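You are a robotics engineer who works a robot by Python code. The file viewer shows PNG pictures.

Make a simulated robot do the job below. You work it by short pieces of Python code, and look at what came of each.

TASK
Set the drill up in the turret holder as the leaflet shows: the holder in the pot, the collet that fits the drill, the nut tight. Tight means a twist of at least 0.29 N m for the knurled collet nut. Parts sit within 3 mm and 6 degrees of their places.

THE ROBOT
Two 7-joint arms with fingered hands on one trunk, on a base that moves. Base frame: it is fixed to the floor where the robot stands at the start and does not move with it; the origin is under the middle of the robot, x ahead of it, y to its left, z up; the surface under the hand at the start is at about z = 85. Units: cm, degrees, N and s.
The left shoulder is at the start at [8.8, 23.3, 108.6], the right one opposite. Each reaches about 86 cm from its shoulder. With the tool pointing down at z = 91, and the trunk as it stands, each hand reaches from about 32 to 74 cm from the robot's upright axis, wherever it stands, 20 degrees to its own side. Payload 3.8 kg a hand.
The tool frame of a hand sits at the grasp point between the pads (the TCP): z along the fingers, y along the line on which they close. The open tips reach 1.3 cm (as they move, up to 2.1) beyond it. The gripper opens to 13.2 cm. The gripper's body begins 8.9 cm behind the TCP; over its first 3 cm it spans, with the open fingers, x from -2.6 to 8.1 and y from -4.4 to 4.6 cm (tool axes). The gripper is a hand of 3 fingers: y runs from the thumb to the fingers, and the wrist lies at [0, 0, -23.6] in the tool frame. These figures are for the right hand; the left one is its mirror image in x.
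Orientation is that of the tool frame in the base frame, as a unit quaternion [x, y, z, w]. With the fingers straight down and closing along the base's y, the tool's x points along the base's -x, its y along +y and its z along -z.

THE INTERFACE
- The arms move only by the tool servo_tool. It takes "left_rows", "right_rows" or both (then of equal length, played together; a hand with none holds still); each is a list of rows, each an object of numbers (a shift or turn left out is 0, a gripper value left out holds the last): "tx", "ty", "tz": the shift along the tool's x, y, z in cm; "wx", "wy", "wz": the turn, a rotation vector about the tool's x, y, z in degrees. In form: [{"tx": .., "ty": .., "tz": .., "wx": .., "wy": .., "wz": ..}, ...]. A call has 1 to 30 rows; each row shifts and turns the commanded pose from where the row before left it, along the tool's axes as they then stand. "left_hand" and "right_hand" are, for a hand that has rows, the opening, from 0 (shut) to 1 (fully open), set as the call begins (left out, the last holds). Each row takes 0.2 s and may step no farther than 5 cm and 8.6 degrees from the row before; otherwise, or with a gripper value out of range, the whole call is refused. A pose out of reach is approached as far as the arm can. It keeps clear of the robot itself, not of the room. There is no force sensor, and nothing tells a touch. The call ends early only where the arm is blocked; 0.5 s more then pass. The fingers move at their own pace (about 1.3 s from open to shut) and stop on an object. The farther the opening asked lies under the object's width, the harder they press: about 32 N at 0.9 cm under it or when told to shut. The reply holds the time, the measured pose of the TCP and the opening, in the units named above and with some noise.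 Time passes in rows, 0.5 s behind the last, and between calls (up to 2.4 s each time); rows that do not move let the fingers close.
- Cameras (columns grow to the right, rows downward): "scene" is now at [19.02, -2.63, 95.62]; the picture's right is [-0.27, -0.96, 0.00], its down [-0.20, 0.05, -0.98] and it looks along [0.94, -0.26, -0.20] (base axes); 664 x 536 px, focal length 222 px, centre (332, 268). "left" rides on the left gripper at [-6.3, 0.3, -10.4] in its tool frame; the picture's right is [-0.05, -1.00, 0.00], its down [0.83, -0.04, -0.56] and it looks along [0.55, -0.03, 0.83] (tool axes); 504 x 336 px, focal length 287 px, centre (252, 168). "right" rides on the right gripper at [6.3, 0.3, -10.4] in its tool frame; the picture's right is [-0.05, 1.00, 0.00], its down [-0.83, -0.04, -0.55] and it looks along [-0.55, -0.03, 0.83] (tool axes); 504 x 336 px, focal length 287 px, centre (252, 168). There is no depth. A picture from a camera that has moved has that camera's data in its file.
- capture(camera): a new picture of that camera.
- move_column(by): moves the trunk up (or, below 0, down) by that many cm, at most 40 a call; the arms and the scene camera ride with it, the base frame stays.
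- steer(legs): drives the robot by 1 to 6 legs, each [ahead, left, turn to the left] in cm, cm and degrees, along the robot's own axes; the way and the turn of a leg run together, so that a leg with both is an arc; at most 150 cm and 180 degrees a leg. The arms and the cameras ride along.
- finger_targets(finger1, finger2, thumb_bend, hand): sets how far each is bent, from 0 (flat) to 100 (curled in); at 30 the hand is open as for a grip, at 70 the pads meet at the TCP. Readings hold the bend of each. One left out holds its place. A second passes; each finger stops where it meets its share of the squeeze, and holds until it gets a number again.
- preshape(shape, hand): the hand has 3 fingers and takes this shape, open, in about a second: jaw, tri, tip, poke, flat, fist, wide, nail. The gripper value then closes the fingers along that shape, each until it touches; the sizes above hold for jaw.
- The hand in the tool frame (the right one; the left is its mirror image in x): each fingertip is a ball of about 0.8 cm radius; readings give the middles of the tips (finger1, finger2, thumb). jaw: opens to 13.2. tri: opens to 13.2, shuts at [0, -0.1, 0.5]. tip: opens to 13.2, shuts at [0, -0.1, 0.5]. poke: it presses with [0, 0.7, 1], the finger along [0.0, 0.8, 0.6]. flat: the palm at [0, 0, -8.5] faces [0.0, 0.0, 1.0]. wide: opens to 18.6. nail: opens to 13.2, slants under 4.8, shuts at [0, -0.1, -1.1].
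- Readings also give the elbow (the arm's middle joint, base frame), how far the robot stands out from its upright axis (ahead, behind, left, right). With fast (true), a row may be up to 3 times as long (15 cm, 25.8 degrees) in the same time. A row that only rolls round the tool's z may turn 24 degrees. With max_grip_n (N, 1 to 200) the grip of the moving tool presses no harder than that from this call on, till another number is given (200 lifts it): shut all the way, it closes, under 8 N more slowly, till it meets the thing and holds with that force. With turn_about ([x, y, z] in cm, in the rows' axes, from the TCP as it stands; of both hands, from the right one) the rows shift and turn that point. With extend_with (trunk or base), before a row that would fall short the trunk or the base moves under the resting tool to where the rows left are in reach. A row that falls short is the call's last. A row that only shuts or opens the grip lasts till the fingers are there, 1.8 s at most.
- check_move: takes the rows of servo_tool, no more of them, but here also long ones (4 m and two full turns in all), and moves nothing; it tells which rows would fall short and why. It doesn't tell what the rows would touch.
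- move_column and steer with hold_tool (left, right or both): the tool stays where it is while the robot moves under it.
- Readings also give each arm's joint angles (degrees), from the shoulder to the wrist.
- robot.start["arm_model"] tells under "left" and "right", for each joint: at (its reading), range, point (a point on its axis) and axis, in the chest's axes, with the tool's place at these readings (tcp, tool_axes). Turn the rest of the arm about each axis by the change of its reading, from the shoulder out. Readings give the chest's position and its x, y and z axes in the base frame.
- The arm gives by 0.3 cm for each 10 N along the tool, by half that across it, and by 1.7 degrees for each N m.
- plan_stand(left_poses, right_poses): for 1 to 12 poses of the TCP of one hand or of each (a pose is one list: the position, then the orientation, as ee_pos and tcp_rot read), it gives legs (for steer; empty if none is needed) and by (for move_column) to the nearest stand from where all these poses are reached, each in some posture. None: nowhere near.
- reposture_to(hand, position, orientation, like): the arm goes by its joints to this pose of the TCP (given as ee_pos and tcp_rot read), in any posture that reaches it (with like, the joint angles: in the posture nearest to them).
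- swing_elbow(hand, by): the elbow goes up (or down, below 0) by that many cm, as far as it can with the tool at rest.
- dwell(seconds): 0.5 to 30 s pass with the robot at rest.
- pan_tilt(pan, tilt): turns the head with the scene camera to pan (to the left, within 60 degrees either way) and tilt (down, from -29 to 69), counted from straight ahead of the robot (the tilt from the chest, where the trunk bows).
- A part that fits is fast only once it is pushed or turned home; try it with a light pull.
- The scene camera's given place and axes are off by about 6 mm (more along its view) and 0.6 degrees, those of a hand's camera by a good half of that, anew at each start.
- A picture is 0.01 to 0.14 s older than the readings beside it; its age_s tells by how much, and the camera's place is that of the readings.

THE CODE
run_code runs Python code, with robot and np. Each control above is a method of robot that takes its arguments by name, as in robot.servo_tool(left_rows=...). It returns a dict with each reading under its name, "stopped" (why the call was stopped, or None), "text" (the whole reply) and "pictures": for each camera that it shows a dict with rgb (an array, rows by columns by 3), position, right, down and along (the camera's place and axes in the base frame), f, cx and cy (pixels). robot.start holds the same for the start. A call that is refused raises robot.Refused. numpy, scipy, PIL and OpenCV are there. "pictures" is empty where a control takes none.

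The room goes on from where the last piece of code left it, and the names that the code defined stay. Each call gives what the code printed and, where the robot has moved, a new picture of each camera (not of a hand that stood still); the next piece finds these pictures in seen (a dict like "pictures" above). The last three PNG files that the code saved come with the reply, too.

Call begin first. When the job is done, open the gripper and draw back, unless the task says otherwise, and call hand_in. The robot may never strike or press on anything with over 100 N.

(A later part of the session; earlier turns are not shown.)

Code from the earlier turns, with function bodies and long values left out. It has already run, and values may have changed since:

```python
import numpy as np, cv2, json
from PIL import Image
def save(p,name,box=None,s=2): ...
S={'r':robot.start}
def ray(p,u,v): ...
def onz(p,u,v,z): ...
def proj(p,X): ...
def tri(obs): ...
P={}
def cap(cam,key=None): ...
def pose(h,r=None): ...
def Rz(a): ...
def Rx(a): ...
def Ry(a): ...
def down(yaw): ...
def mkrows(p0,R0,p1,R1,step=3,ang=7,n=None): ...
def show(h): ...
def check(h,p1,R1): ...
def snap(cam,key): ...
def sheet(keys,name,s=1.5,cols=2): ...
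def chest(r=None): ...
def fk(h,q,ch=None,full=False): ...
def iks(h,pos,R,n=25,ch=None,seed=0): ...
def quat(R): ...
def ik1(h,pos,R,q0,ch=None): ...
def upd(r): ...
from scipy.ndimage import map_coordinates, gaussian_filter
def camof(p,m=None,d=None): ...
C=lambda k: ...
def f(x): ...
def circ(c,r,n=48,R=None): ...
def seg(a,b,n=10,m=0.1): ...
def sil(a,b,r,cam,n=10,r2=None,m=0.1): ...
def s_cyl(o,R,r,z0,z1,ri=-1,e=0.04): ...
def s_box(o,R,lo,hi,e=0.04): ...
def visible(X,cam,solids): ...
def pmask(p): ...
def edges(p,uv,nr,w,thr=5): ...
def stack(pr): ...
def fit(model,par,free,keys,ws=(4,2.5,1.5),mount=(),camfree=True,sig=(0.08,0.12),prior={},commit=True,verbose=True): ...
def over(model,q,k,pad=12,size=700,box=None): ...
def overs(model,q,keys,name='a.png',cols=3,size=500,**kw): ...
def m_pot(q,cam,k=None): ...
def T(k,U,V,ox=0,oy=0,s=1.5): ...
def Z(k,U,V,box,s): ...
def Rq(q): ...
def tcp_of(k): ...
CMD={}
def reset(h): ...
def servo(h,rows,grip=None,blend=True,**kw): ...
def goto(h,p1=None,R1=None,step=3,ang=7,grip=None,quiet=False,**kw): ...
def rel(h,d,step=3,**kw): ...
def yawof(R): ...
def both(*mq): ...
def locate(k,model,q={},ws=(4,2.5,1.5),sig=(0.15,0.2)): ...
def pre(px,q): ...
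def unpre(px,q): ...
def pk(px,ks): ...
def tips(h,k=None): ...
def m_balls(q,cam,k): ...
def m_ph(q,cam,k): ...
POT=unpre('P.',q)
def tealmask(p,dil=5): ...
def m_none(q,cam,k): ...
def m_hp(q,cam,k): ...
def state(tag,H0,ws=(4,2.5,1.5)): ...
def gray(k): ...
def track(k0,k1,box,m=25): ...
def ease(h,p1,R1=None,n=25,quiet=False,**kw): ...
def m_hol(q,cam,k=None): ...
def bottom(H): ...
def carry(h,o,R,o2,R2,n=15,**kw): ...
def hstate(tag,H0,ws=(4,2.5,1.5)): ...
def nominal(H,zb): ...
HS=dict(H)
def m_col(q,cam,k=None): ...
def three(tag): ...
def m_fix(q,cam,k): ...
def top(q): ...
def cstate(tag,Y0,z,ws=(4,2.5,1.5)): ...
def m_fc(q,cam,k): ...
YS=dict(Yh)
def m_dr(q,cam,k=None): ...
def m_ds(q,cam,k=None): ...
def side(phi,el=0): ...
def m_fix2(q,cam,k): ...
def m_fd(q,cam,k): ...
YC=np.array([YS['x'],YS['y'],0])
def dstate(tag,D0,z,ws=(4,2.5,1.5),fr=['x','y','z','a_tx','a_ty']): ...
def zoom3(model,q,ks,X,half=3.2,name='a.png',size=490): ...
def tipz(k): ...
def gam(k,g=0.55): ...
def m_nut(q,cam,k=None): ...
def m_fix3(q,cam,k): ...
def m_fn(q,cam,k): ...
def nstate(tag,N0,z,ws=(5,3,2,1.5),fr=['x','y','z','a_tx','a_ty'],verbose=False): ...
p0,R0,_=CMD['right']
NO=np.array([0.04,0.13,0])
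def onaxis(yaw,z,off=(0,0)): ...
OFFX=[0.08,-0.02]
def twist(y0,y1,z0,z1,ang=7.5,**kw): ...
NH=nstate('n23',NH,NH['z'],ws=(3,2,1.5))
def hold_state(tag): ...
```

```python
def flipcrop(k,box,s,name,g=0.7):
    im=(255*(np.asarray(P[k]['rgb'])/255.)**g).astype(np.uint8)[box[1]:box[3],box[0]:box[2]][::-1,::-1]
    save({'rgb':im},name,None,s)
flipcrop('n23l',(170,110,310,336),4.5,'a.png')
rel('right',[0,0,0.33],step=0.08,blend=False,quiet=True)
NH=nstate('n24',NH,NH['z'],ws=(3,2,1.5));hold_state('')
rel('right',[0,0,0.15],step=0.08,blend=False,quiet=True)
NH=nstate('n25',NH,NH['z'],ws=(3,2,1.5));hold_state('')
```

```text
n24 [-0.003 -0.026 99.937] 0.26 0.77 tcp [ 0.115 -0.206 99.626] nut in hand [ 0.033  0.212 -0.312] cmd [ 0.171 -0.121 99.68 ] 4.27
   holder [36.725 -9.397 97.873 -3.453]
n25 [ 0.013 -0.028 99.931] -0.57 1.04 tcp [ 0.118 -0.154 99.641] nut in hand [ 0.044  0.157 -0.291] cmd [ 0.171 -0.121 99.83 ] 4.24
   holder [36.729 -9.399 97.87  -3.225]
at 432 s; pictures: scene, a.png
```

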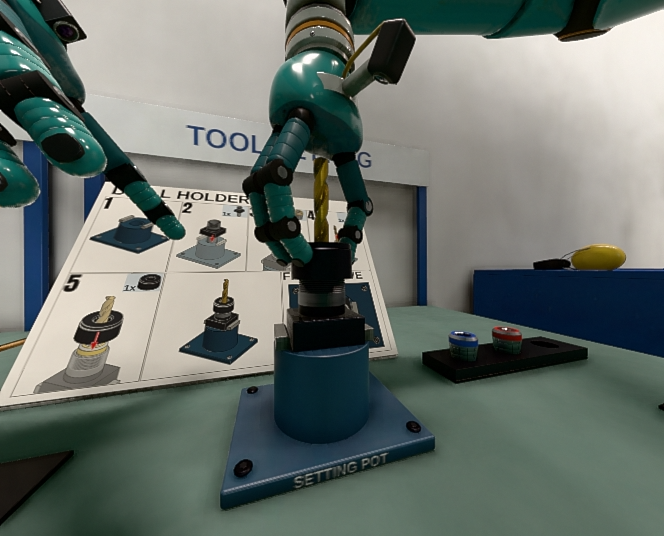

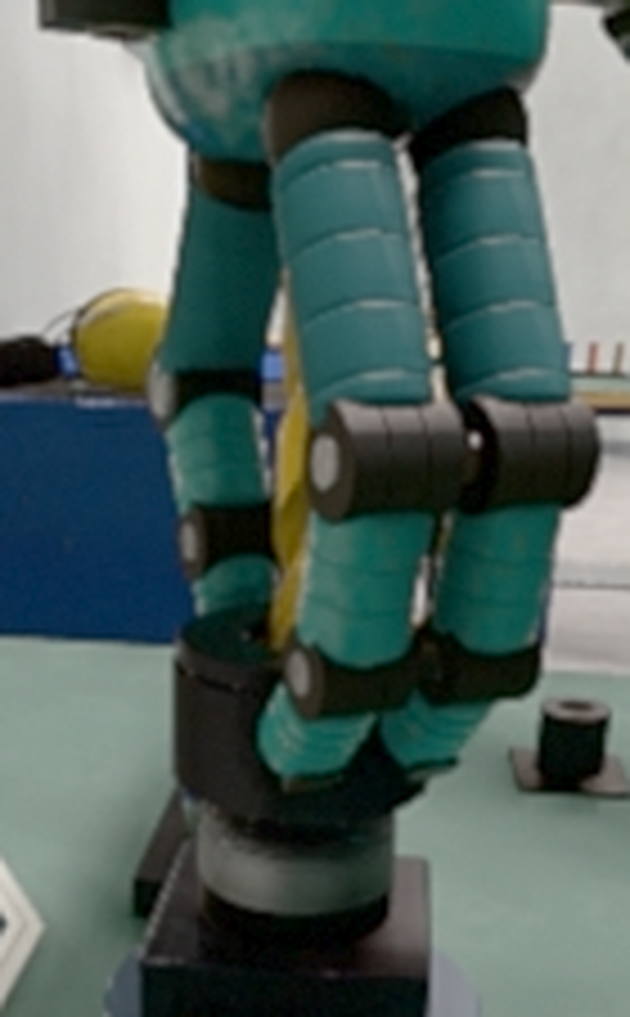

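```python
NO=np.array([0.05,0.17,0]);OFFX=[0.06,0.0]
def release():
    servo('right',[{}]*2,grip=0.0,max_grip_n=3,blend=False);servo('right',[{}],grip=0.42,blend=False);servo('right',[{}],grip=0.54,blend=False)
rel('right',[0,0,-0.18],step=0.1,blend=False,quiet=True)
release()
twist(25,90,99.65,99.65,ang=8.3)
NH=nstate('n26',NH,NH['z'],ws=(3,2,1.5));flipcrop('n26l',(170,110,310,336),4.5,'a.png')
```

```text
n26 [-0.007 -0.078 99.995] -0.63 -0.83 tcp [ 0.125  0.084 99.918] nut in hand [ 0.162  0.133 -0.076] cmd [ 0.23  0.05 99.65] 7.03
at 437 s; pictures: scene, right, a.png
```

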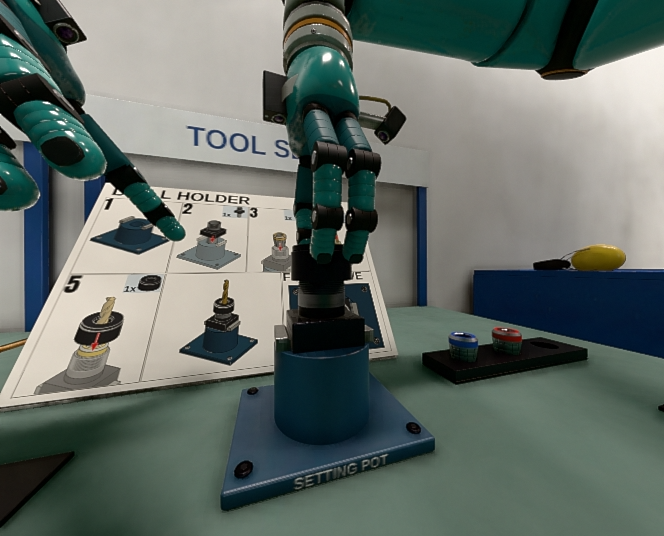

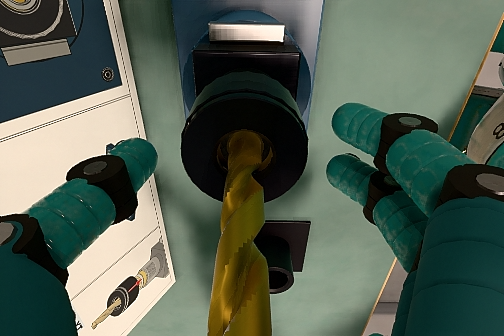

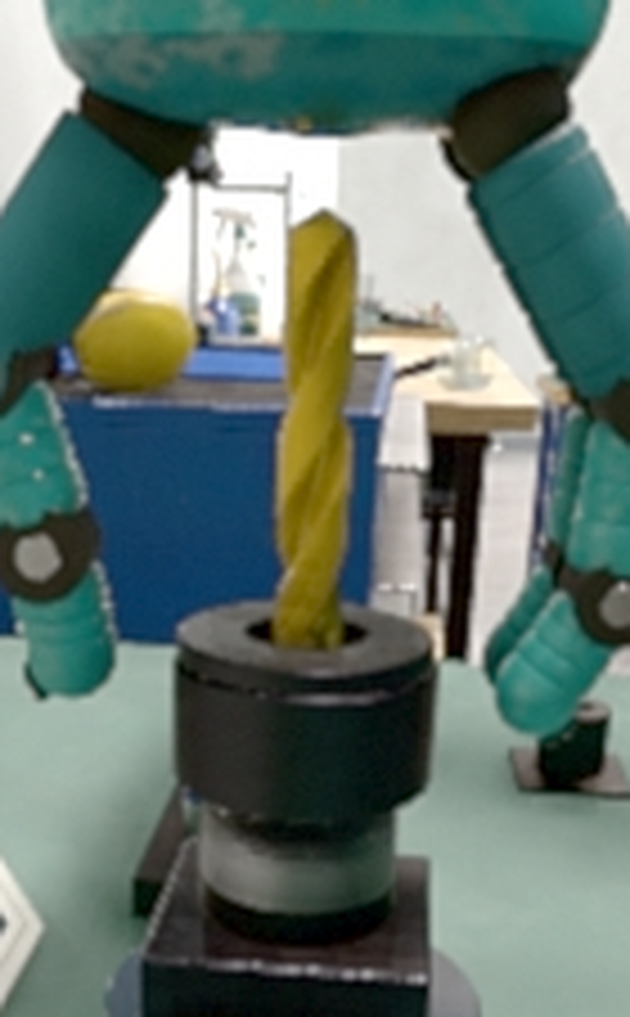

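```python
show('right');print(CMD['right'][0],yawof(CMD['right'][1]))
twist(90,335,99.65,99.5,ang=8.4);show('right')
def centre(tag,zt):
    # put the hand on the nut's axis at TCP height zt, by the picture
    global NH
    snap('right',tag);tealmask(P[tag],3);q=dict(NH);q.update(a_tx=0,a_ty=0,x=YS['x'],y=YS['y'])
    fit(m_fn,q,[],[tag],ws=(4,2.5,1.5),sig=(0.12,0.15),verbose=False);t,R=tcp_of(tag)
    e=YC+[0,0,zt]-R@NO-t;print(tag,'err',e,'reading',pose('right')[0]-YC,'cmd',CMD['right'][0]-YC);return e
e=centre('n27',99.55)
```

```text
right t 437.4 pos [37.01 -9.25 99.87] yaw 90.2 tilt 0.2 z [-0.003, -0.0, -1.0] gap 7.03 q [143.0, 65.6, -86.2, 123.2, -59.9, 84.4, 85.4] elb [31.92, -38.65, 124.97]
[36.983 -9.264 99.65 ] 89.99999999999997
right t 443.8 pos [36.72 -9.58 99.73] yaw -25.0 tilt 0.4 z [-0.006, -0.001, -1.0] gap 7.08 q [119.5, 60.2, -57.3, 123.2, -67.3, 101.8, -150.9] elb [36.57, -38.77, 116.15]
n27 err [-0.034  0.007 -0.189] reading [-0.033 -0.266 99.73 ] cmd [ 0.033 -0.175 99.5  ]
at 444 s; pictures: scene, right
```

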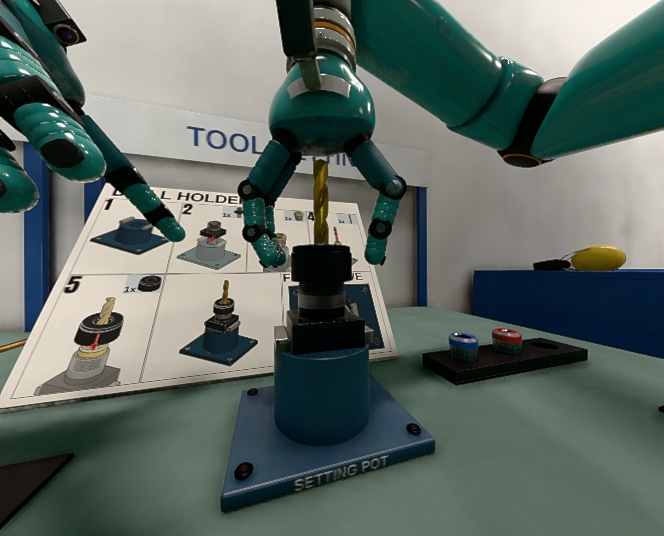

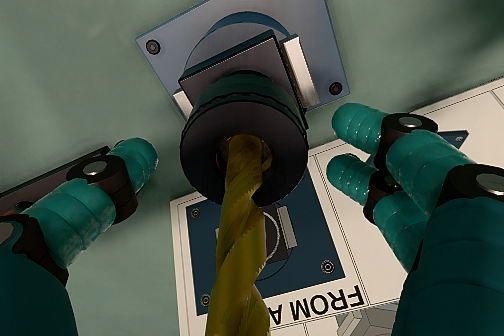

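```python
CMD['right'][0][2]+=0.22
ease('right',onaxis(335,99.5,OFFX),down(335),n=4,blend=False,quiet=True)
def grip(F):
    servo('right',[{}],grip=0.46,blend=False)
    servo('right',[{}]*4,grip=0.0,max_grip_n=4,blend=False);r=servo('right',[{}]*4,grip=0.0,max_grip_n=F,blend=False);print('grip',r['right_finger_gap'],r['right_fingertips'])
def meas(tag):
    global NH
    ks=three(tag);q=dict(NH);q.update(x=YS['x'],y=YS['y'],a_tx=0,a_ty=0)
    NH=fit(m_fn,q,['x','y','z'],ks,ws=(3,2,1.5),sig=(0.12,0.2),verbose=False);S['ks']=ks
    t,R=tcp_of(ks[0]);w=lambda a:(a+180)%360-180;yc=yawof(CMD['right'][1])
    print(tag,'yaw %.0f'%(yc%360),'nut',np.round(top(NH)-YC,2),'tcp z %.2f read %.2f cmd %.2f'%(t[2],pose('right')[0][2],CMD['right'][0][2]),'lag img %.2f read %.2f'%(w(yawof(R)-yc),w(yawof(pose('right')[1])-yc)),'gap',S['r']['right_finger_gap'])
def stroke(tag,z,ys,pitch=0.15):
    for a,b in zip(ys[:-1],ys[1:]):
        z2=z-pitch*(a-b)/360;r=twist(a,b,z,z2);z=z2;meas('%s_%d'%(tag,b))
        if r['stopped']: break
    return z
grip(15);meas('t2_335')
z=stroke('t2',99.5,[335,275,215,155,90,25])
def ribs(keys,name='a.png'):
    ims=[(255*(np.asarray(P[k+'r']['rgb'])[66:150,170:320]/255.)**0.5).astype(np.uint8) for k in keys]
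    while len(ims)%3: ims.append(ims[0]*0)
    save({'rgb':np.vstack([np.hstack(ims[i:i+3]) for i in range(0,len(ims),3)])},name,None,3.3)
ribs(['t2_%d'%y for y in [335,275,215,155,90,25]])
```

```text
grip 4.44 [[1.22, 2.99, 0.51], [-1.19, 3.0, 0.51], [-0.01, -2.95, 0.4]]
t2_335 yaw 335 nut [-0.01 -0.05 99.96] tcp z 99.52 read 99.41 cmd 99.50 lag img -0.05 read -0.07 gap 4.44
t2_275 yaw 275 nut [-0.02 -0.05 99.98] tcp z 99.48 read 99.58 cmd 99.47 lag img 0.05 read -0.06 gap 4.43
t2_215 yaw 215 nut [ 0.01 -0.03 99.91] tcp z 99.48 read 99.50 cmd 99.45 lag img -0.17 read -0.09 gap 4.41
t2_155 yaw 155 nut [ 0.04 -0.04 99.9 ] tcp z 99.42 read 99.38 cmd 99.42 lag img 0.20 read 0.18 gap 4.41
t2_90 yaw 90 nut [ 0.   -0.11 99.89] tcp z 99.46 read 99.49 cmd 99.40 lag img 0.03 read 0.00 gap 4.4
t2_25 yaw 25 nut [-0.03 -0.02 99.84] tcp z 99.43 read 99.48 cmd 99.37 lag img -0.04 read -0.18 gap 4.4
at 458 s; pictures: scene, right, a.png
```

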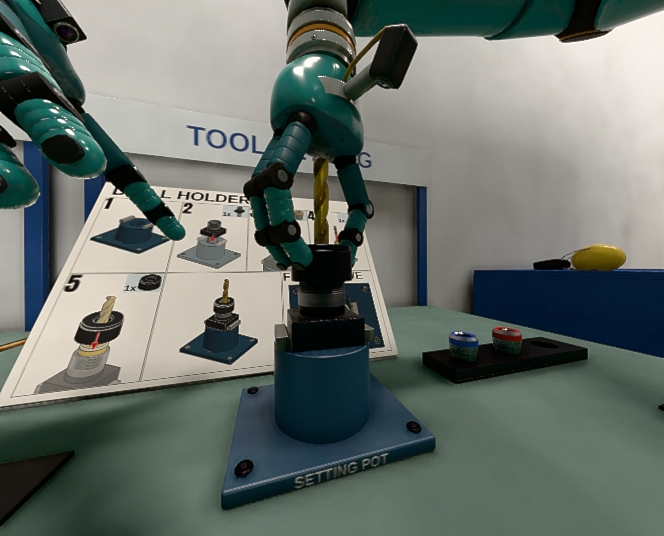

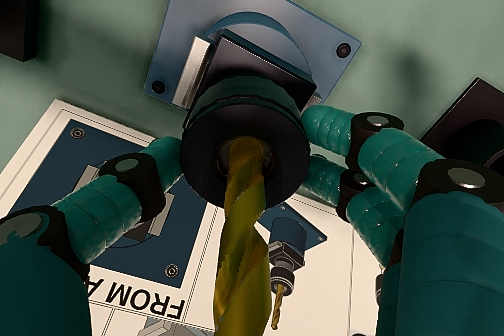

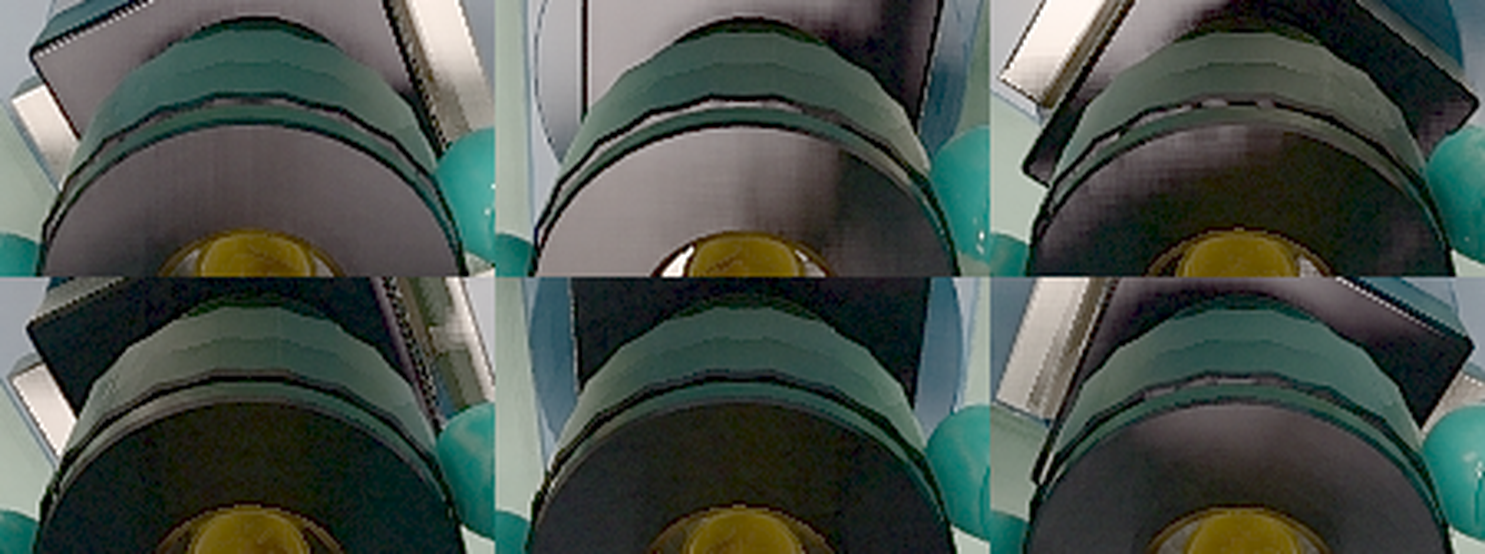

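```python
def rewind(z,tag,y0=25):
    release();twist(y0,335,z+0.05,z,ang=8.4)
    e=centre(tag,z)
    if abs(e[2])>0.12:
        CMD['right'][0][2]-=e[2]*0.8;ease('right',onaxis(335,z,OFFX),down(335),n=4,blend=False,quiet=True)
rewind(99.38,'t3c')
grip(15);meas('t3_335')
ys=[335,290,245,200,155,110,65,25]
z=stroke('t3',99.38,ys)
ribs(['t3_%d'%y for y in ys])
```

```text
t3c err [ 0.117 -0.05  -0.202] reading [-0.133 -0.006 99.59 ] cmd [ 0.033 -0.175 99.38 ]
grip 4.55 [[1.11, 2.96, 0.55], [-1.23, 3.09, 0.49], [-0.01, -3.1, 0.41]]
t3_335 yaw 335 nut [ 0.01 -0.05 99.85] tcp z 99.39 read 99.35 cmd 99.38 lag img 0.23 read 0.18 gap 4.55
t3_290 yaw 290 nut [ 0.01 -0.04 99.84] tcp z 99.37 read 99.33 cmd 99.36 lag img 0.02 read -0.05 gap 4.57
t3_245 yaw 245 nut [-0.02 -0.02 99.85] tcp z 99.32 read 99.35 cmd 99.34 lag img -0.01 read -0.07 gap 4.57
t3_200 yaw 200 nut [-0.03 -0.02 99.82] tcp z 99.27 read 99.35 cmd 99.32 lag img -0.13 read 0.04 gap 4.57
t3_155 yaw 155 nut [-0.01 -0.06 99.77] tcp z 99.27 read 99.26 cmd 99.31 lag img 0.09 read 0.18 gap 4.57
t3_110 yaw 110 nut [-0.   -0.06 99.78] tcp z 99.32 read 99.33 cmd 99.29 lag img 0.17 read 0.20 gap 4.57
t3_65 yaw 65 nut [-0.02 -0.08 99.75] tcp z 99.24 read 99.17 cmd 99.27 lag img 0.04 read -0.07 gap 4.56
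t3_25 yaw 25 nut [-0.04 -0.01 99.74] tcp z 99.24 read 99.28 cmd 99.25 lag img 0.47 read 0.29 gap 4.39
at 486 s; pictures: scene, a.png
```

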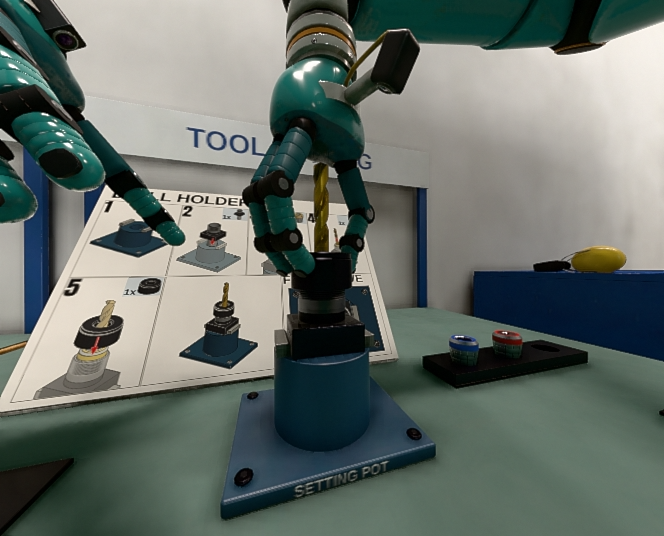

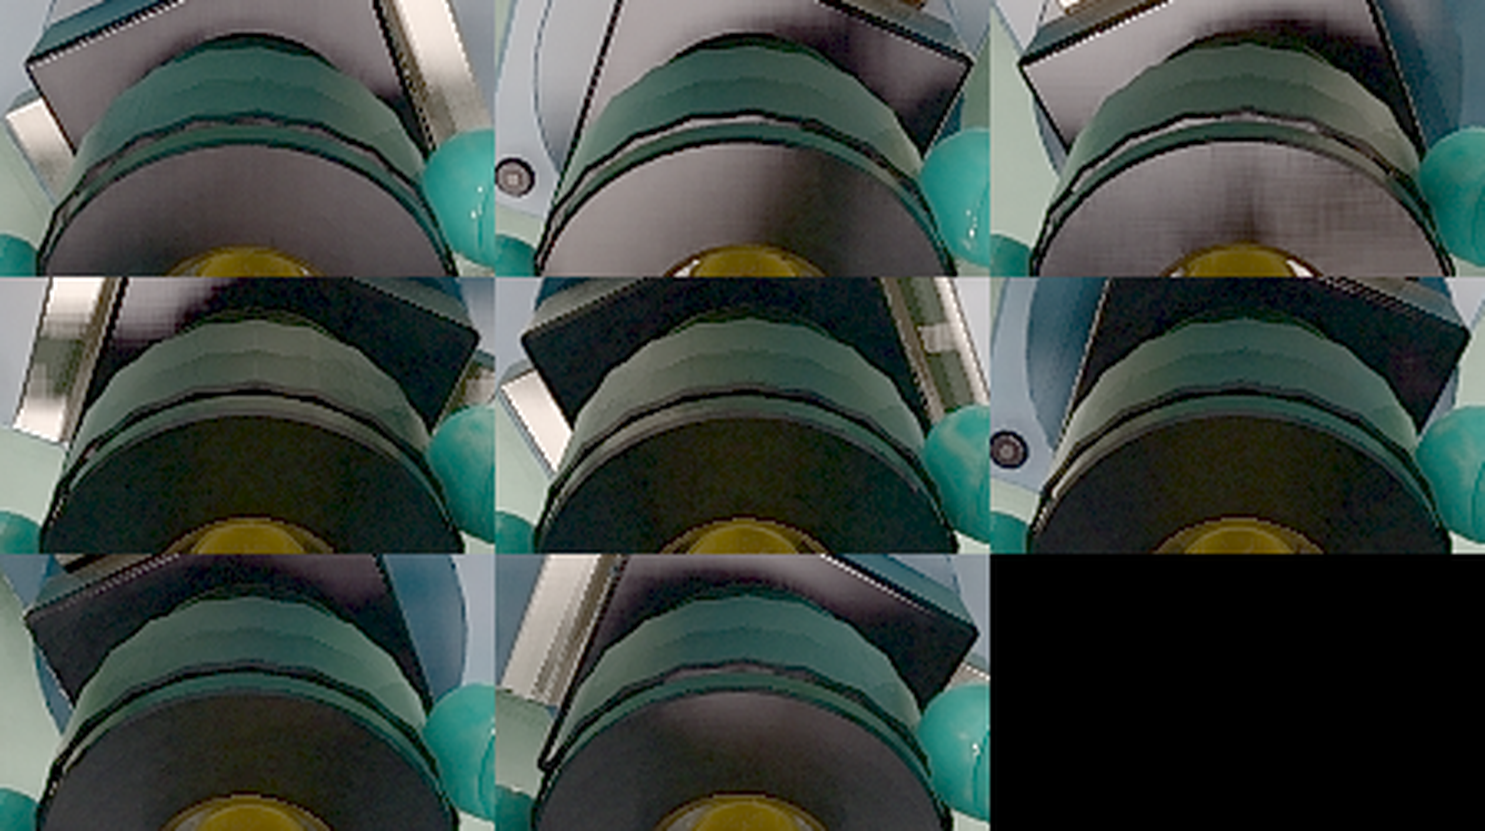

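```python
def yaw_img(k):
    # yaw of the hand from the pot alone, with a loose prior
    q=dict(NH);q.update(a_tx=0,a_ty=0)
    P[k]['d']=P[k].get('d',np.zeros(6))
    fit(lambda qq,cam,kk:(m_pot(POT,cam,kk)[0],m_fn(q,cam,kk)[1]),{},[],[k],ws=(3,2,1.5),sig=(0.15,0.3),verbose=False)
    return yawof(tcp_of(k)[1])
def hol_yaw():
    q=fit(lambda q,cam,k:(m_hol(q,cam,k)[0]+m_pot(POT,cam,k)[0],m_fn(NH,cam,k)[1]),dict(HS),['x','y','z','a_yaw'],S['ks'],ws=(4,2.5,1.5),sig=(0.12,0.2),verbose=False,commit=False)
    return np.round([q[k] for k in['x','y','z','a_yaw']],2)
print('holder',hol_yaw())
y1=yaw_img('t3_25r');r1=yawof(pose('right')[1])
release();meas('t3_free');y2=yaw_img('t3_freer');print('spring-back',y1-y2,r1-yawof(pose('right')[1]),'holder',hol_yaw())
twist(25,215,99.25,99.22,ang=8.4);e=centre('t4c',99.22)
if abs(e[2])>0.12:
    CMD['right'][0][2]-=e[2]*0.8;ease('right',onaxis(215,99.22,OFFX),down(215),n=4,blend=False,quiet=True)
grip(16);r=servo('right',[{}]*6,grip=0.0,max_grip_n=200,blend=False);upd(robot.dwell(seconds=1))
meas('t4_215');print(S['r']['right_fingertips'],yaw_img('t4_215r')%360)
```

```text
holder [36.65 -9.35 97.87 -4.45]
t3_free yaw 25 nut [-0.02 -0.05 99.7 ] tcp z 99.47 read 99.45 cmd 99.25 lag img 0.29 read 0.29 gap 7.06
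spring-back 0.0649403572508831 0.00029928607929718964 holder [36.65 -9.33 97.87 -4.19]
t4c err [ 0.232  0.051 -0.105] reading [-0.283  0.094 99.24 ] cmd [-0.078  0.111 99.22 ]
grip 4.45 [[1.12, 3.13, 0.49], [-1.18, 3.0, 0.53], [-0.01, -2.89, 0.41]]
t4_215 yaw 215 nut [-0.   -0.01 99.73] tcp z 99.33 read 99.20 cmd 99.22 lag img 0.18 read 0.02 gap 4.35
[[1.12, 3.13, 0.49], [-1.18, 3.0, 0.53], [-0.01, -2.89, 0.41]] 215.1084699490031
at 500 s; pictures: scene, right
```

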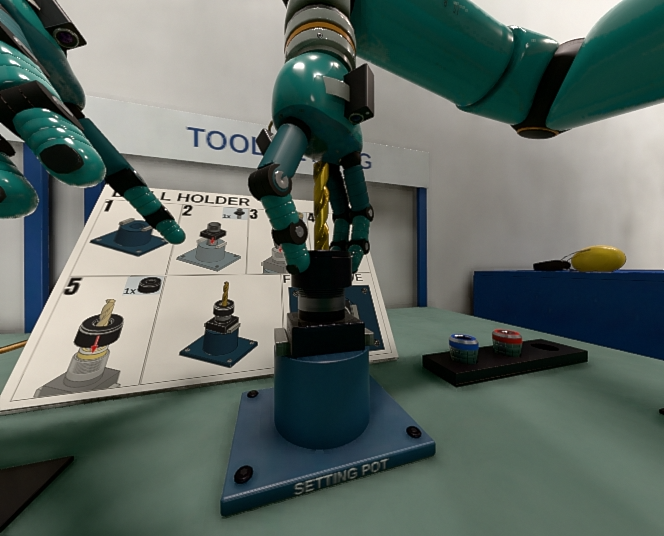

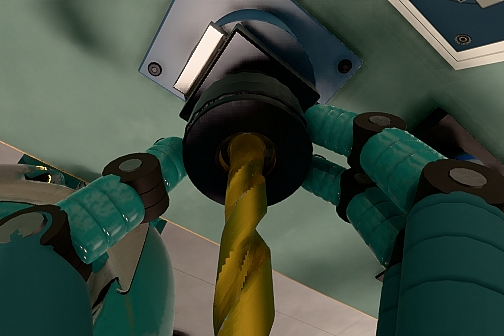

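```python
def unwrap(k,zt,dz=0.5):
    c=C(k);az=np.degrees(np.arctan2(c['position'][1]-YC[1],c['position'][0]-YC[0]))
    th=az+np.arange(-48,48.1,0.5);rr=np.arange(2.25,3.0,0.0125)
    TH,RR=np.meshgrid(np.radians(th),rr)
    X=np.stack([YC[0]+RR*np.cos(TH),YC[1]+RR*np.sin(TH),0*RR+zt-dz],-1);uv=proj(c,X.reshape(-1,3))-0.5
    g=np.log(gray(k)+4);I=map_coordinates(g,[uv[:,1],uv[:,0]],order=3).reshape(RR.shape)
    return th,rr,I,az
ks=['t3_335r','t3_290r','t3_155r','t3_65r','t3_25r','t3_freer','t4_215r']
ims=[]
for k in ks:
    th,rr,I,az=unwrap(k,99.75);I=(I-I.min())/(I.max()-I.min())*255;ims.append(cv2.resize(I.astype(np.uint8),None,fx=6,fy=2.5))
Image.fromarray(np.vstack(ims)).save('a.png')
```

```text
at 500 s; pictures: a.png
```

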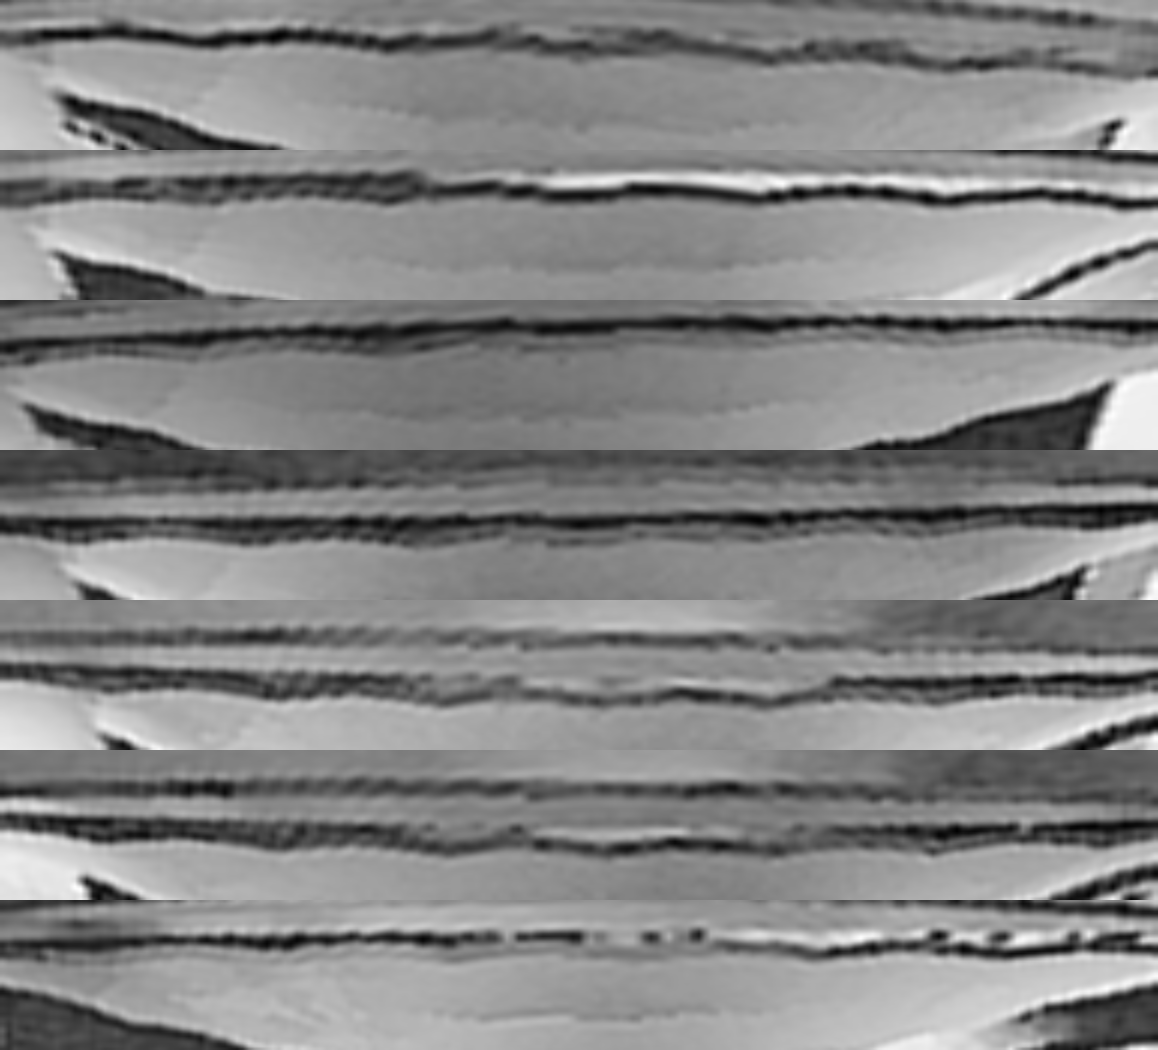

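```python
def strip(keys,name='a.png',zt=99.73):
    ims=[]
    for k in keys:
        th,rr,I,az=unwrap(k,zt);I=I[5:45];I=(I-I.min())/(I.max()-I.min())*255;im=cv2.resize(I.astype(np.uint8),None,fx=7,fy=3)
        im=cv2.cvtColor(im,cv2.COLOR_GRAY2RGB);cv2.putText(im,k,(3,112),0,0.6,(255,0,0),2)
        for a in range(-360,361,15):
            x=int((a-th[0])*14+3)
            if 0<=x<im.shape[1]: cv2.line(im,(x,105),(x,119),(0,0,255),2)
        ims.append(im)
    Image.fromarray(np.vstack(ims)).save(name)
ys=[215,211,207,203,199,195,191,187];z=99.22
for a,b in zip(ys[:-1],ys[1:]):
    r=twist(a,b,z,z,ang=2);rl=(yawof(pose('right')[1])-b+180)%360-180
    meas('t4_%d'%b)
    if r['stopped']: break
print('holder',hol_yaw(),S['r']['right_fingertips'])
strip(['t4_%dr'%y for y in ys]);ribs(['t4_%d'%y for y in ys],'b.png')
```

```text
t4_211 yaw 211 nut [ 0.   -0.04 99.72] tcp z 99.36 read 99.23 cmd 99.22 lag img -0.01 read -0.15 gap 4.36
t4_207 yaw 207 nut [-0.02 -0.04 99.73] tcp z 99.33 read 99.23 cmd 99.22 lag img 0.40 read 0.18 gap 4.33
t4_203 yaw 203 nut [ 0.03 -0.01 99.72] tcp z 99.31 read 99.22 cmd 99.22 lag img 0.21 read 0.07 gap 4.33
t4_199 yaw 199 nut [-0.02 -0.02 99.7 ] tcp z 99.39 read 99.29 cmd 99.22 lag img 0.11 read -0.11 gap 4.33
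t4_195 yaw 195 nut [-0.   -0.04 99.72] tcp z 99.35 read 99.31 cmd 99.22 lag img 0.19 read 0.06 gap 4.33
t4_191 yaw 191 nut [ 0.   -0.04 99.7 ] tcp z 99.31 read 99.32 cmd 99.22 lag img 0.17 read 0.14 gap 4.34
t4_187 yaw 187 nut [ 0.01 -0.03 99.7 ] tcp z 99.35 read 99.32 cmd 99.22 lag img 0.08 read -0.00 gap 4.34
holder [36.79 -9.38 97.84 -4.27] [[1.21, 3.08, 0.46], [-1.18, 3.0, 0.53], [-0.01, -2.89, 0.41]]
at 505 s; pictures: scene, right, a.png, b.png
```

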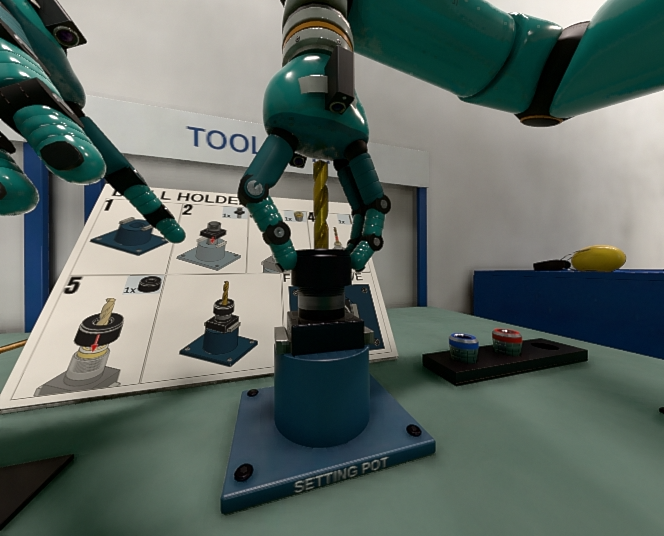

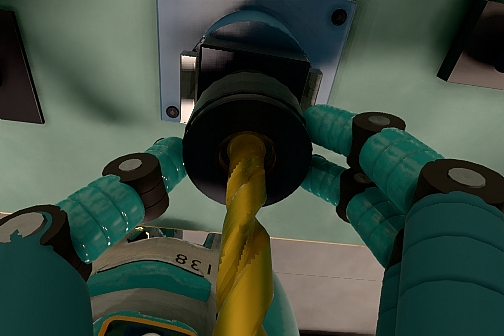

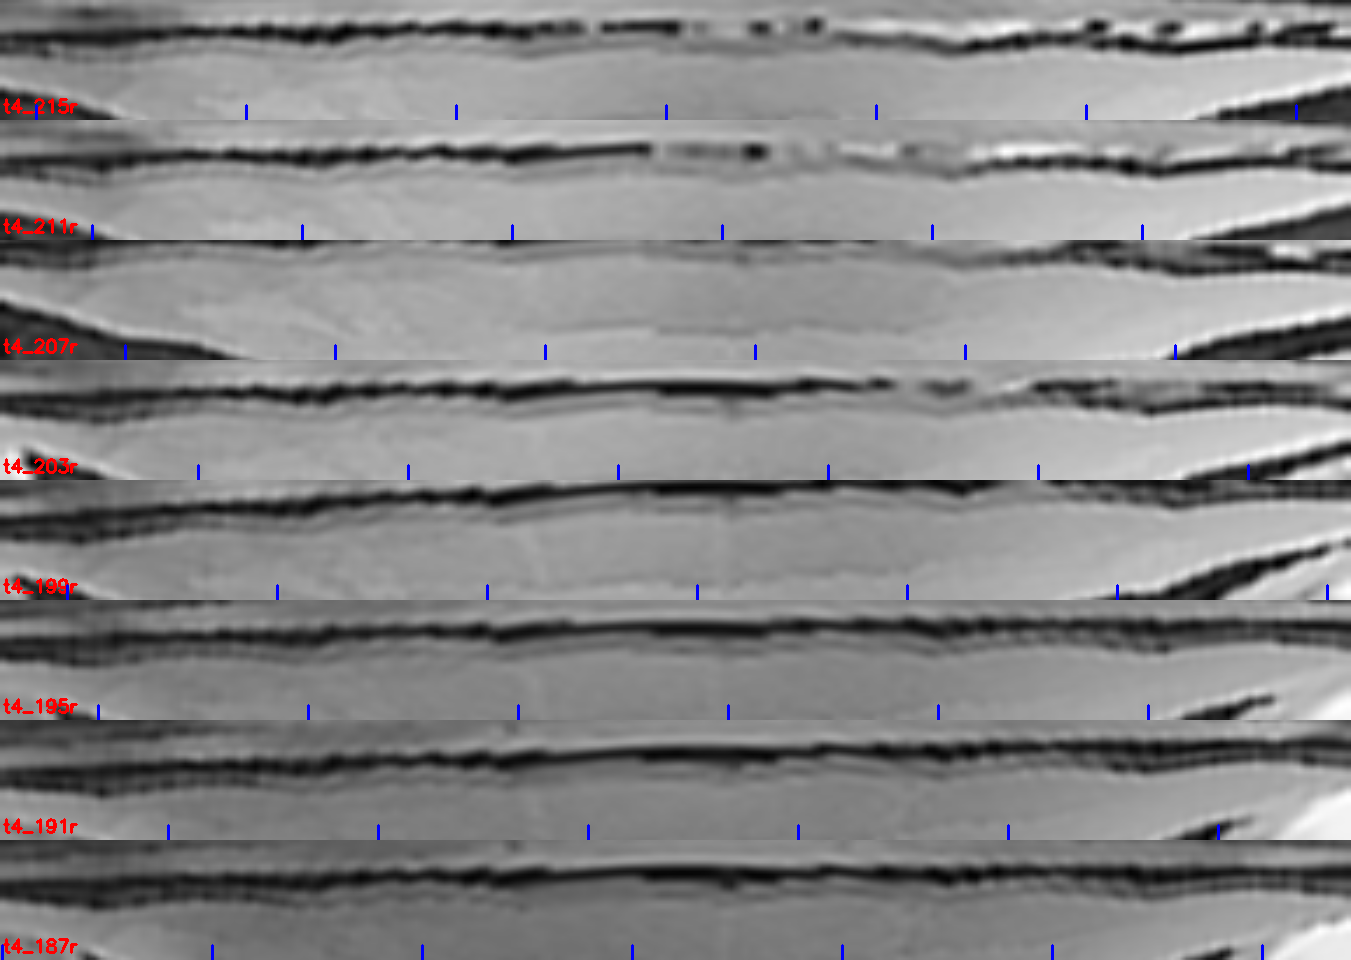

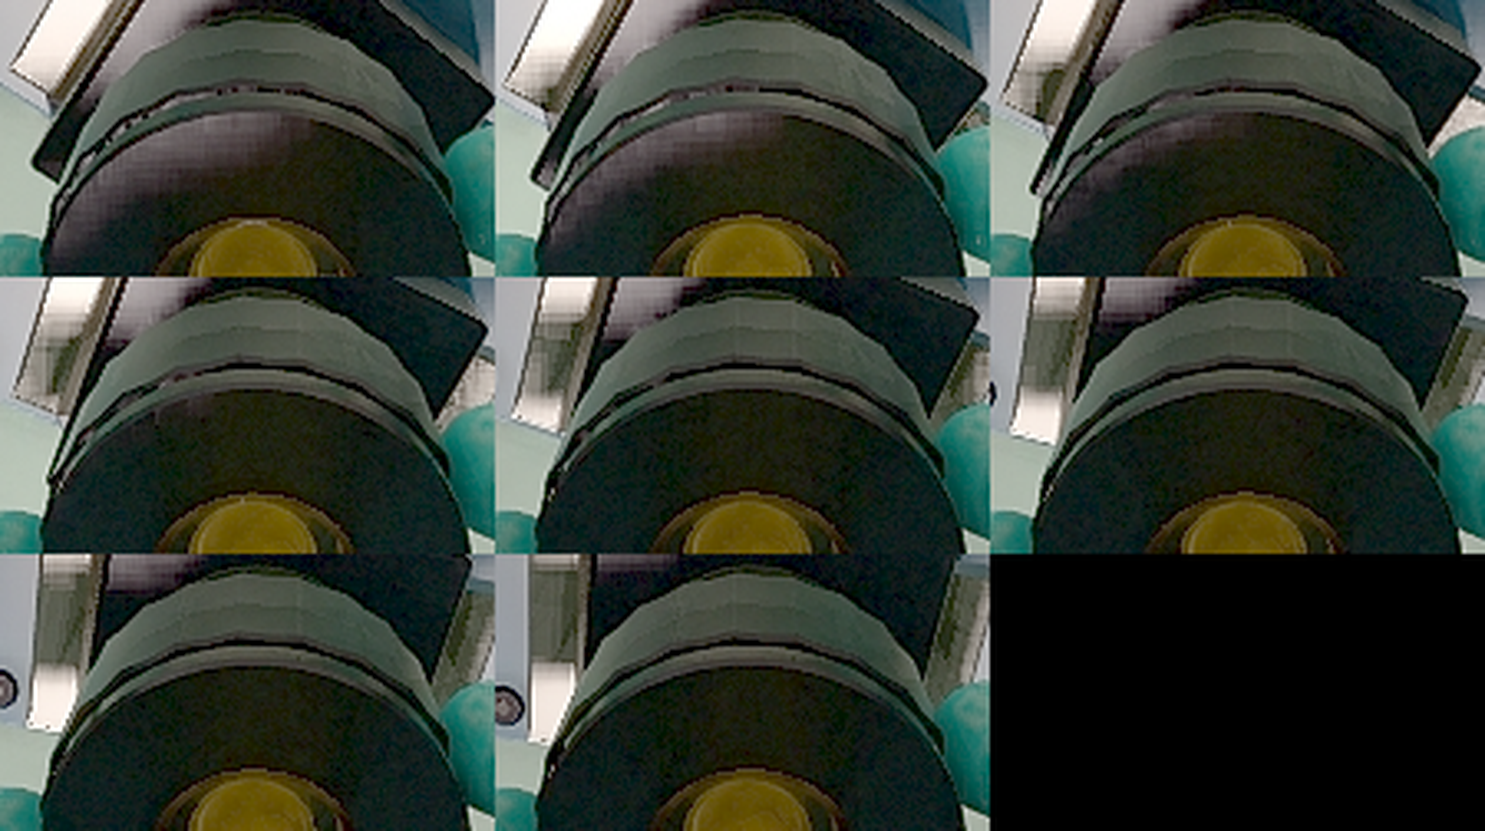

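```python
ys=list(range(187,106,-10))
for a,b in zip(ys[:-1],ys[1:]):
    z2=z-0.15*10/360;r=twist(a,b,z,z2,ang=3.4);z=z2
    meas('t4_%d'%b)
    if r['stopped']: break
print('holder',hol_yaw(),S['r']['right_fingertips'])
ribs(['t4_%d'%y for y in ys],'b.png')
def strip2(keys,name='a.png'):
    # in the hand's own frame: same camera for all pictures
    c=C(keys[0]);az=np.arctan2(c['position'][1]-YC[1],c['position'][0]-YC[0]);ims=[]
    TH,RR=np.meshgrid(az+np.radians(np.arange(-48,48.1,0.5)),np.arange(2.25,2.85,0.0125))
    X=np.stack([YC[0]+RR*np.cos(TH),YC[1]+RR*np.sin(TH),0*RR+99.22],-1);uv=proj(c,X.reshape(-1,3))-0.5
    for k in keys:
        I=map_coordinates(np.log(gray(k)+4),[uv[:,1],uv[:,0]],order=3).reshape(RR.shape);lo,hi=np.percentile(I,[1,90])
        im=cv2.cvtColor(cv2.resize(np.clip((I-lo)/(hi-lo)*220,0,255).astype(np.uint8),None,fx=7,fy=2.3),cv2.COLOR_GRAY2RGB);cv2.putText(im,k,(3,104),0,0.6,(255,0,0),2);ims.append(im)
    Image.fromarray(np.vstack(ims)).save(name)
strip2(['t4_%dr'%y for y in ys])
```

```text
t4_177 yaw 177 nut [ 0.02 -0.03 99.72] tcp z 99.32 read 99.32 cmd 99.22 lag img 0.41 read 0.36 gap 4.34
t4_167 yaw 167 nut [ 0.03 -0.04 99.72] tcp z 99.39 read 99.27 cmd 99.21 lag img 0.52 read 0.48 gap 4.34
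t4_157 yaw 157 nut [ 0.03 -0.04 99.69] tcp z 99.38 read 99.26 cmd 99.21 lag img 0.40 read 0.40 gap 4.34
t4_147 yaw 147 nut [ 0.07 -0.03 99.69] tcp z 99.32 read 99.34 cmd 99.20 lag img 0.26 read 0.12 gap 4.34
t4_137 yaw 137 nut [ 0.05 -0.04 99.71] tcp z 99.35 read 99.35 cmd 99.20 lag img 0.26 read 0.29 gap 4.34
t4_127 yaw 127 nut [ 0.02 -0.07 99.69] tcp z 99.36 read 99.31 cmd 99.20 lag img 0.13 read -0.08 gap 4.33
t4_117 yaw 117 nut [ 0.04 -0.08 99.69] tcp z 99.33 read 99.31 cmd 99.19 lag img 0.39 read 0.33 gap 4.33
t4_107 yaw 107 nut [ 0.02 -0.09 99.7 ] tcp z 99.28 read 99.34 cmd 99.19 lag img 0.02 read -0.01 gap 4.33
holder [36.74 -9.35 97.86 -4.65] [[1.21, 3.08, 0.46], [-1.18, 3.0, 0.53], [-0.01, -2.89, 0.41]]
at 512 s; pictures: scene, right, b.png, a.png
```

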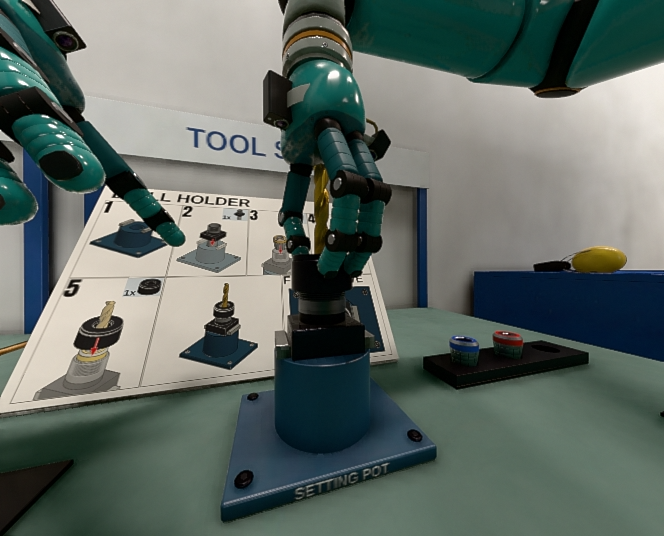

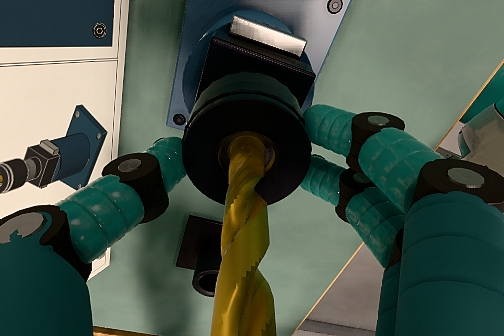

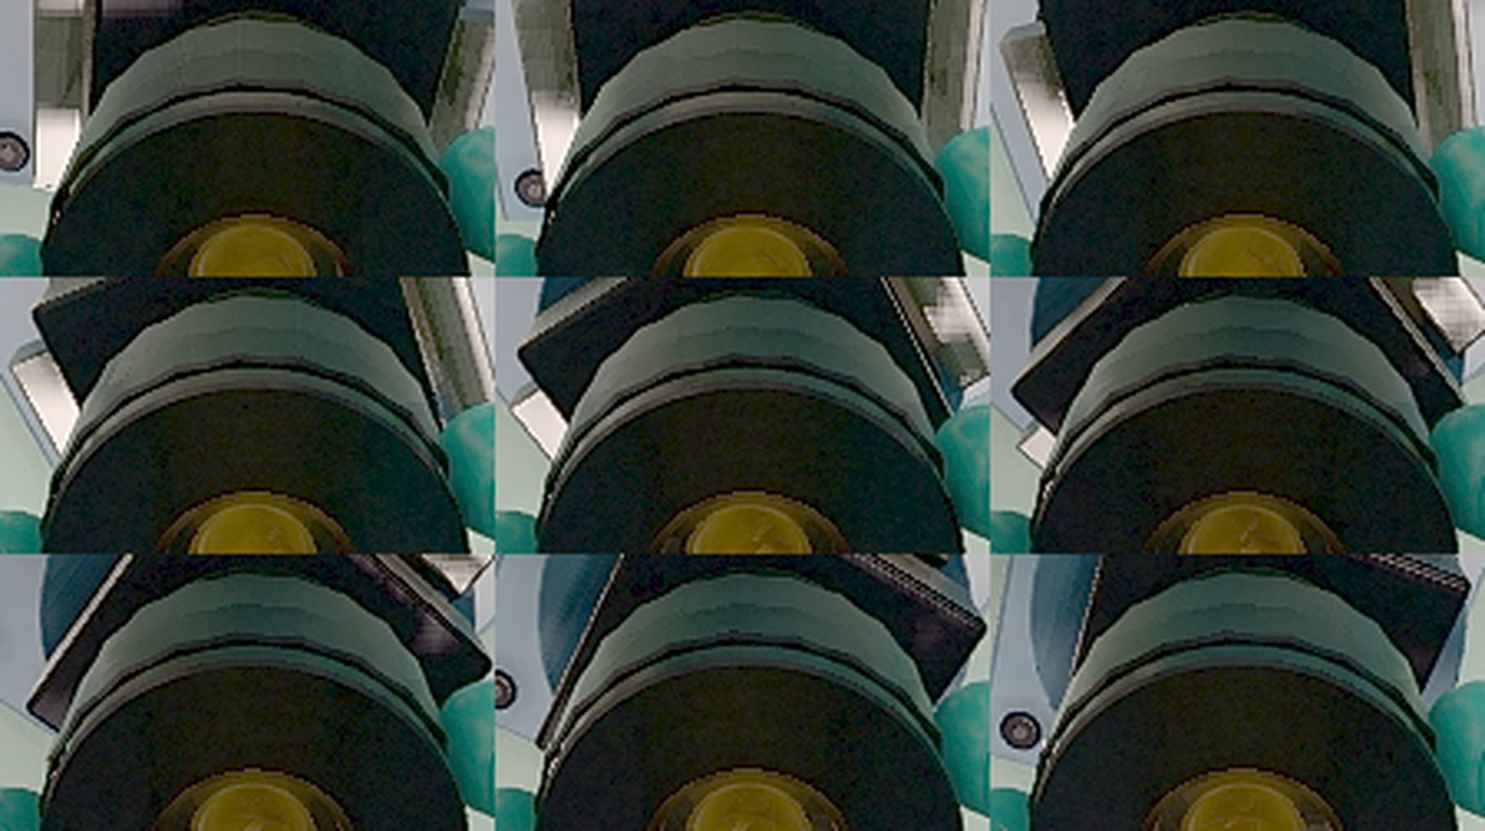

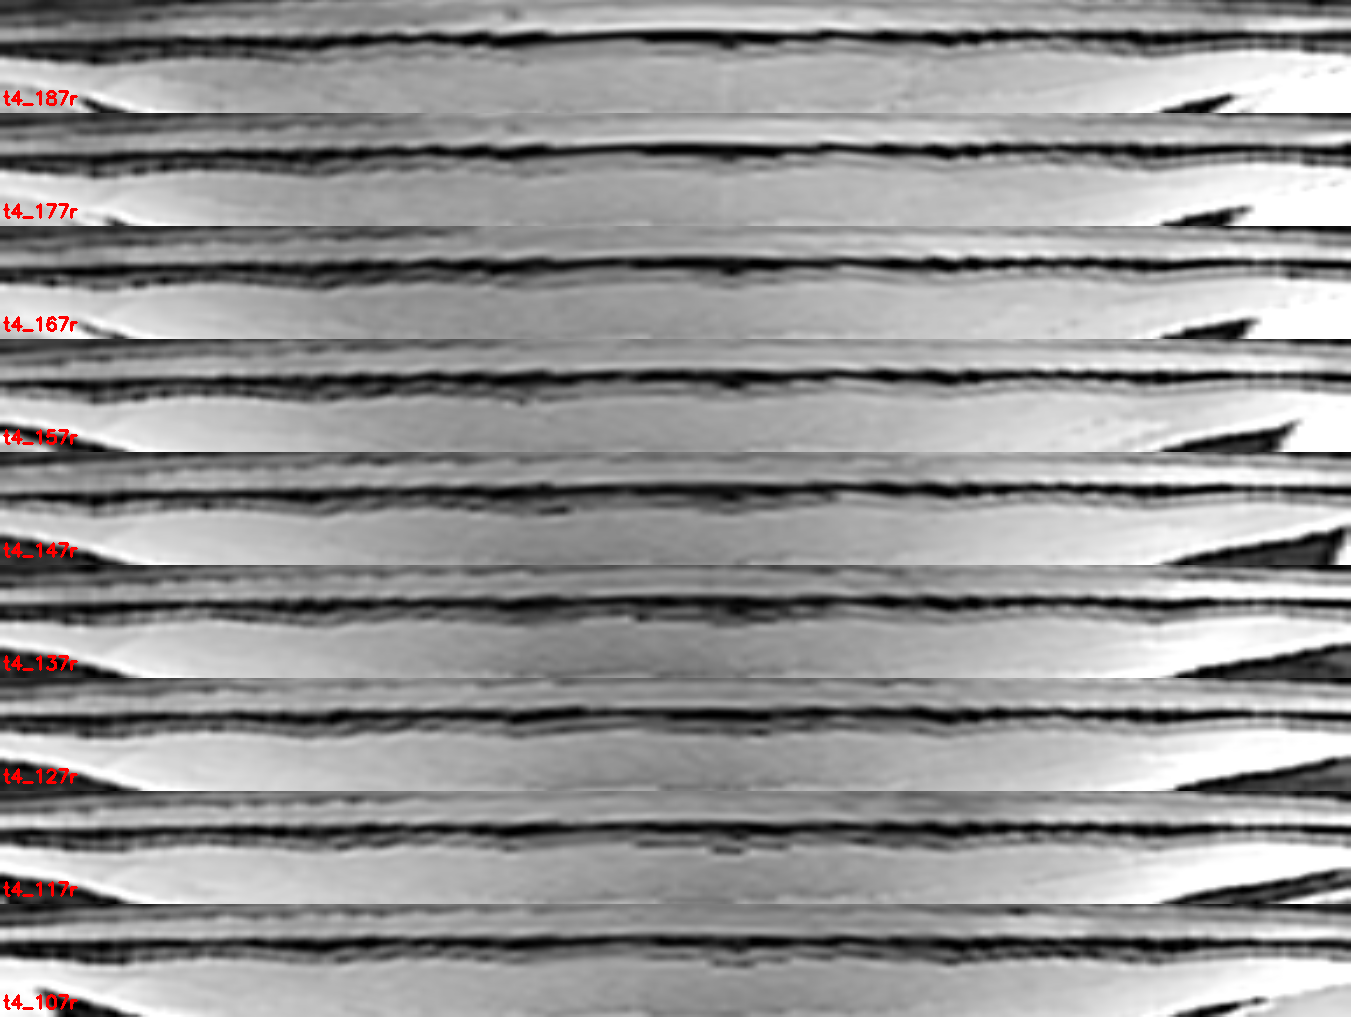

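```python
ys=list(range(107,26,-10))
for a,b in zip(ys[:-1],ys[1:]):
    z2=z-0.15*10/360;r=twist(a,b,z,z2,ang=3.4);z=z2
    meas('t4_%d'%b)
    if r['stopped']: break
print('holder',hol_yaw(),S['r']['right_fingertips'])
strip2(['t4_%dr'%y for y in ys])
```

```text
t4_97 yaw 97 nut [-0.   -0.07 99.71] tcp z 99.32 read 99.34 cmd 99.18 lag img 0.07 read 0.13 gap 4.33
t4_87 yaw 87 nut [ 0.  -0.1 99.7] tcp z 99.35 read 99.26 cmd 99.18 lag img 0.30 read 0.25 gap 4.33
t4_77 yaw 77 nut [-0.02 -0.1  99.69] tcp z 99.37 read 99.25 cmd 99.17 lag img 0.60 read 0.66 gap 4.33
t4_67 yaw 67 nut [-0.03 -0.1  99.7 ] tcp z 99.40 read 99.33 cmd 99.17 lag img 0.36 read 0.41 gap 4.33
t4_57 yaw 57 nut [-0.04 -0.09 99.67] tcp z 99.34 read 99.31 cmd 99.17 lag img 0.35 read 0.39 gap 4.33
t4_47 yaw 47 nut [-0.02 -0.12 99.68] tcp z 99.27 read 99.27 cmd 99.16 lag img 0.52 read 0.39 gap 4.33
t4_37 yaw 37 nut [-0.04 -0.03 99.68] tcp z 99.23 read 99.33 cmd 99.16 lag img 0.66 read 0.45 gap 4.33
t4_27 yaw 27 nut [-0.05 -0.05 99.62] tcp z 99.32 read 99.31 cmd 99.15 lag img 0.37 read 0.29 gap 4.33
holder [36.61 -9.42 97.87 -5.23] [[1.21, 3.08, 0.46], [-1.18, 3.0, 0.53], [-0.01, -2.89, 0.41]]
at 520 s; pictures: scene, right, a.png
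```

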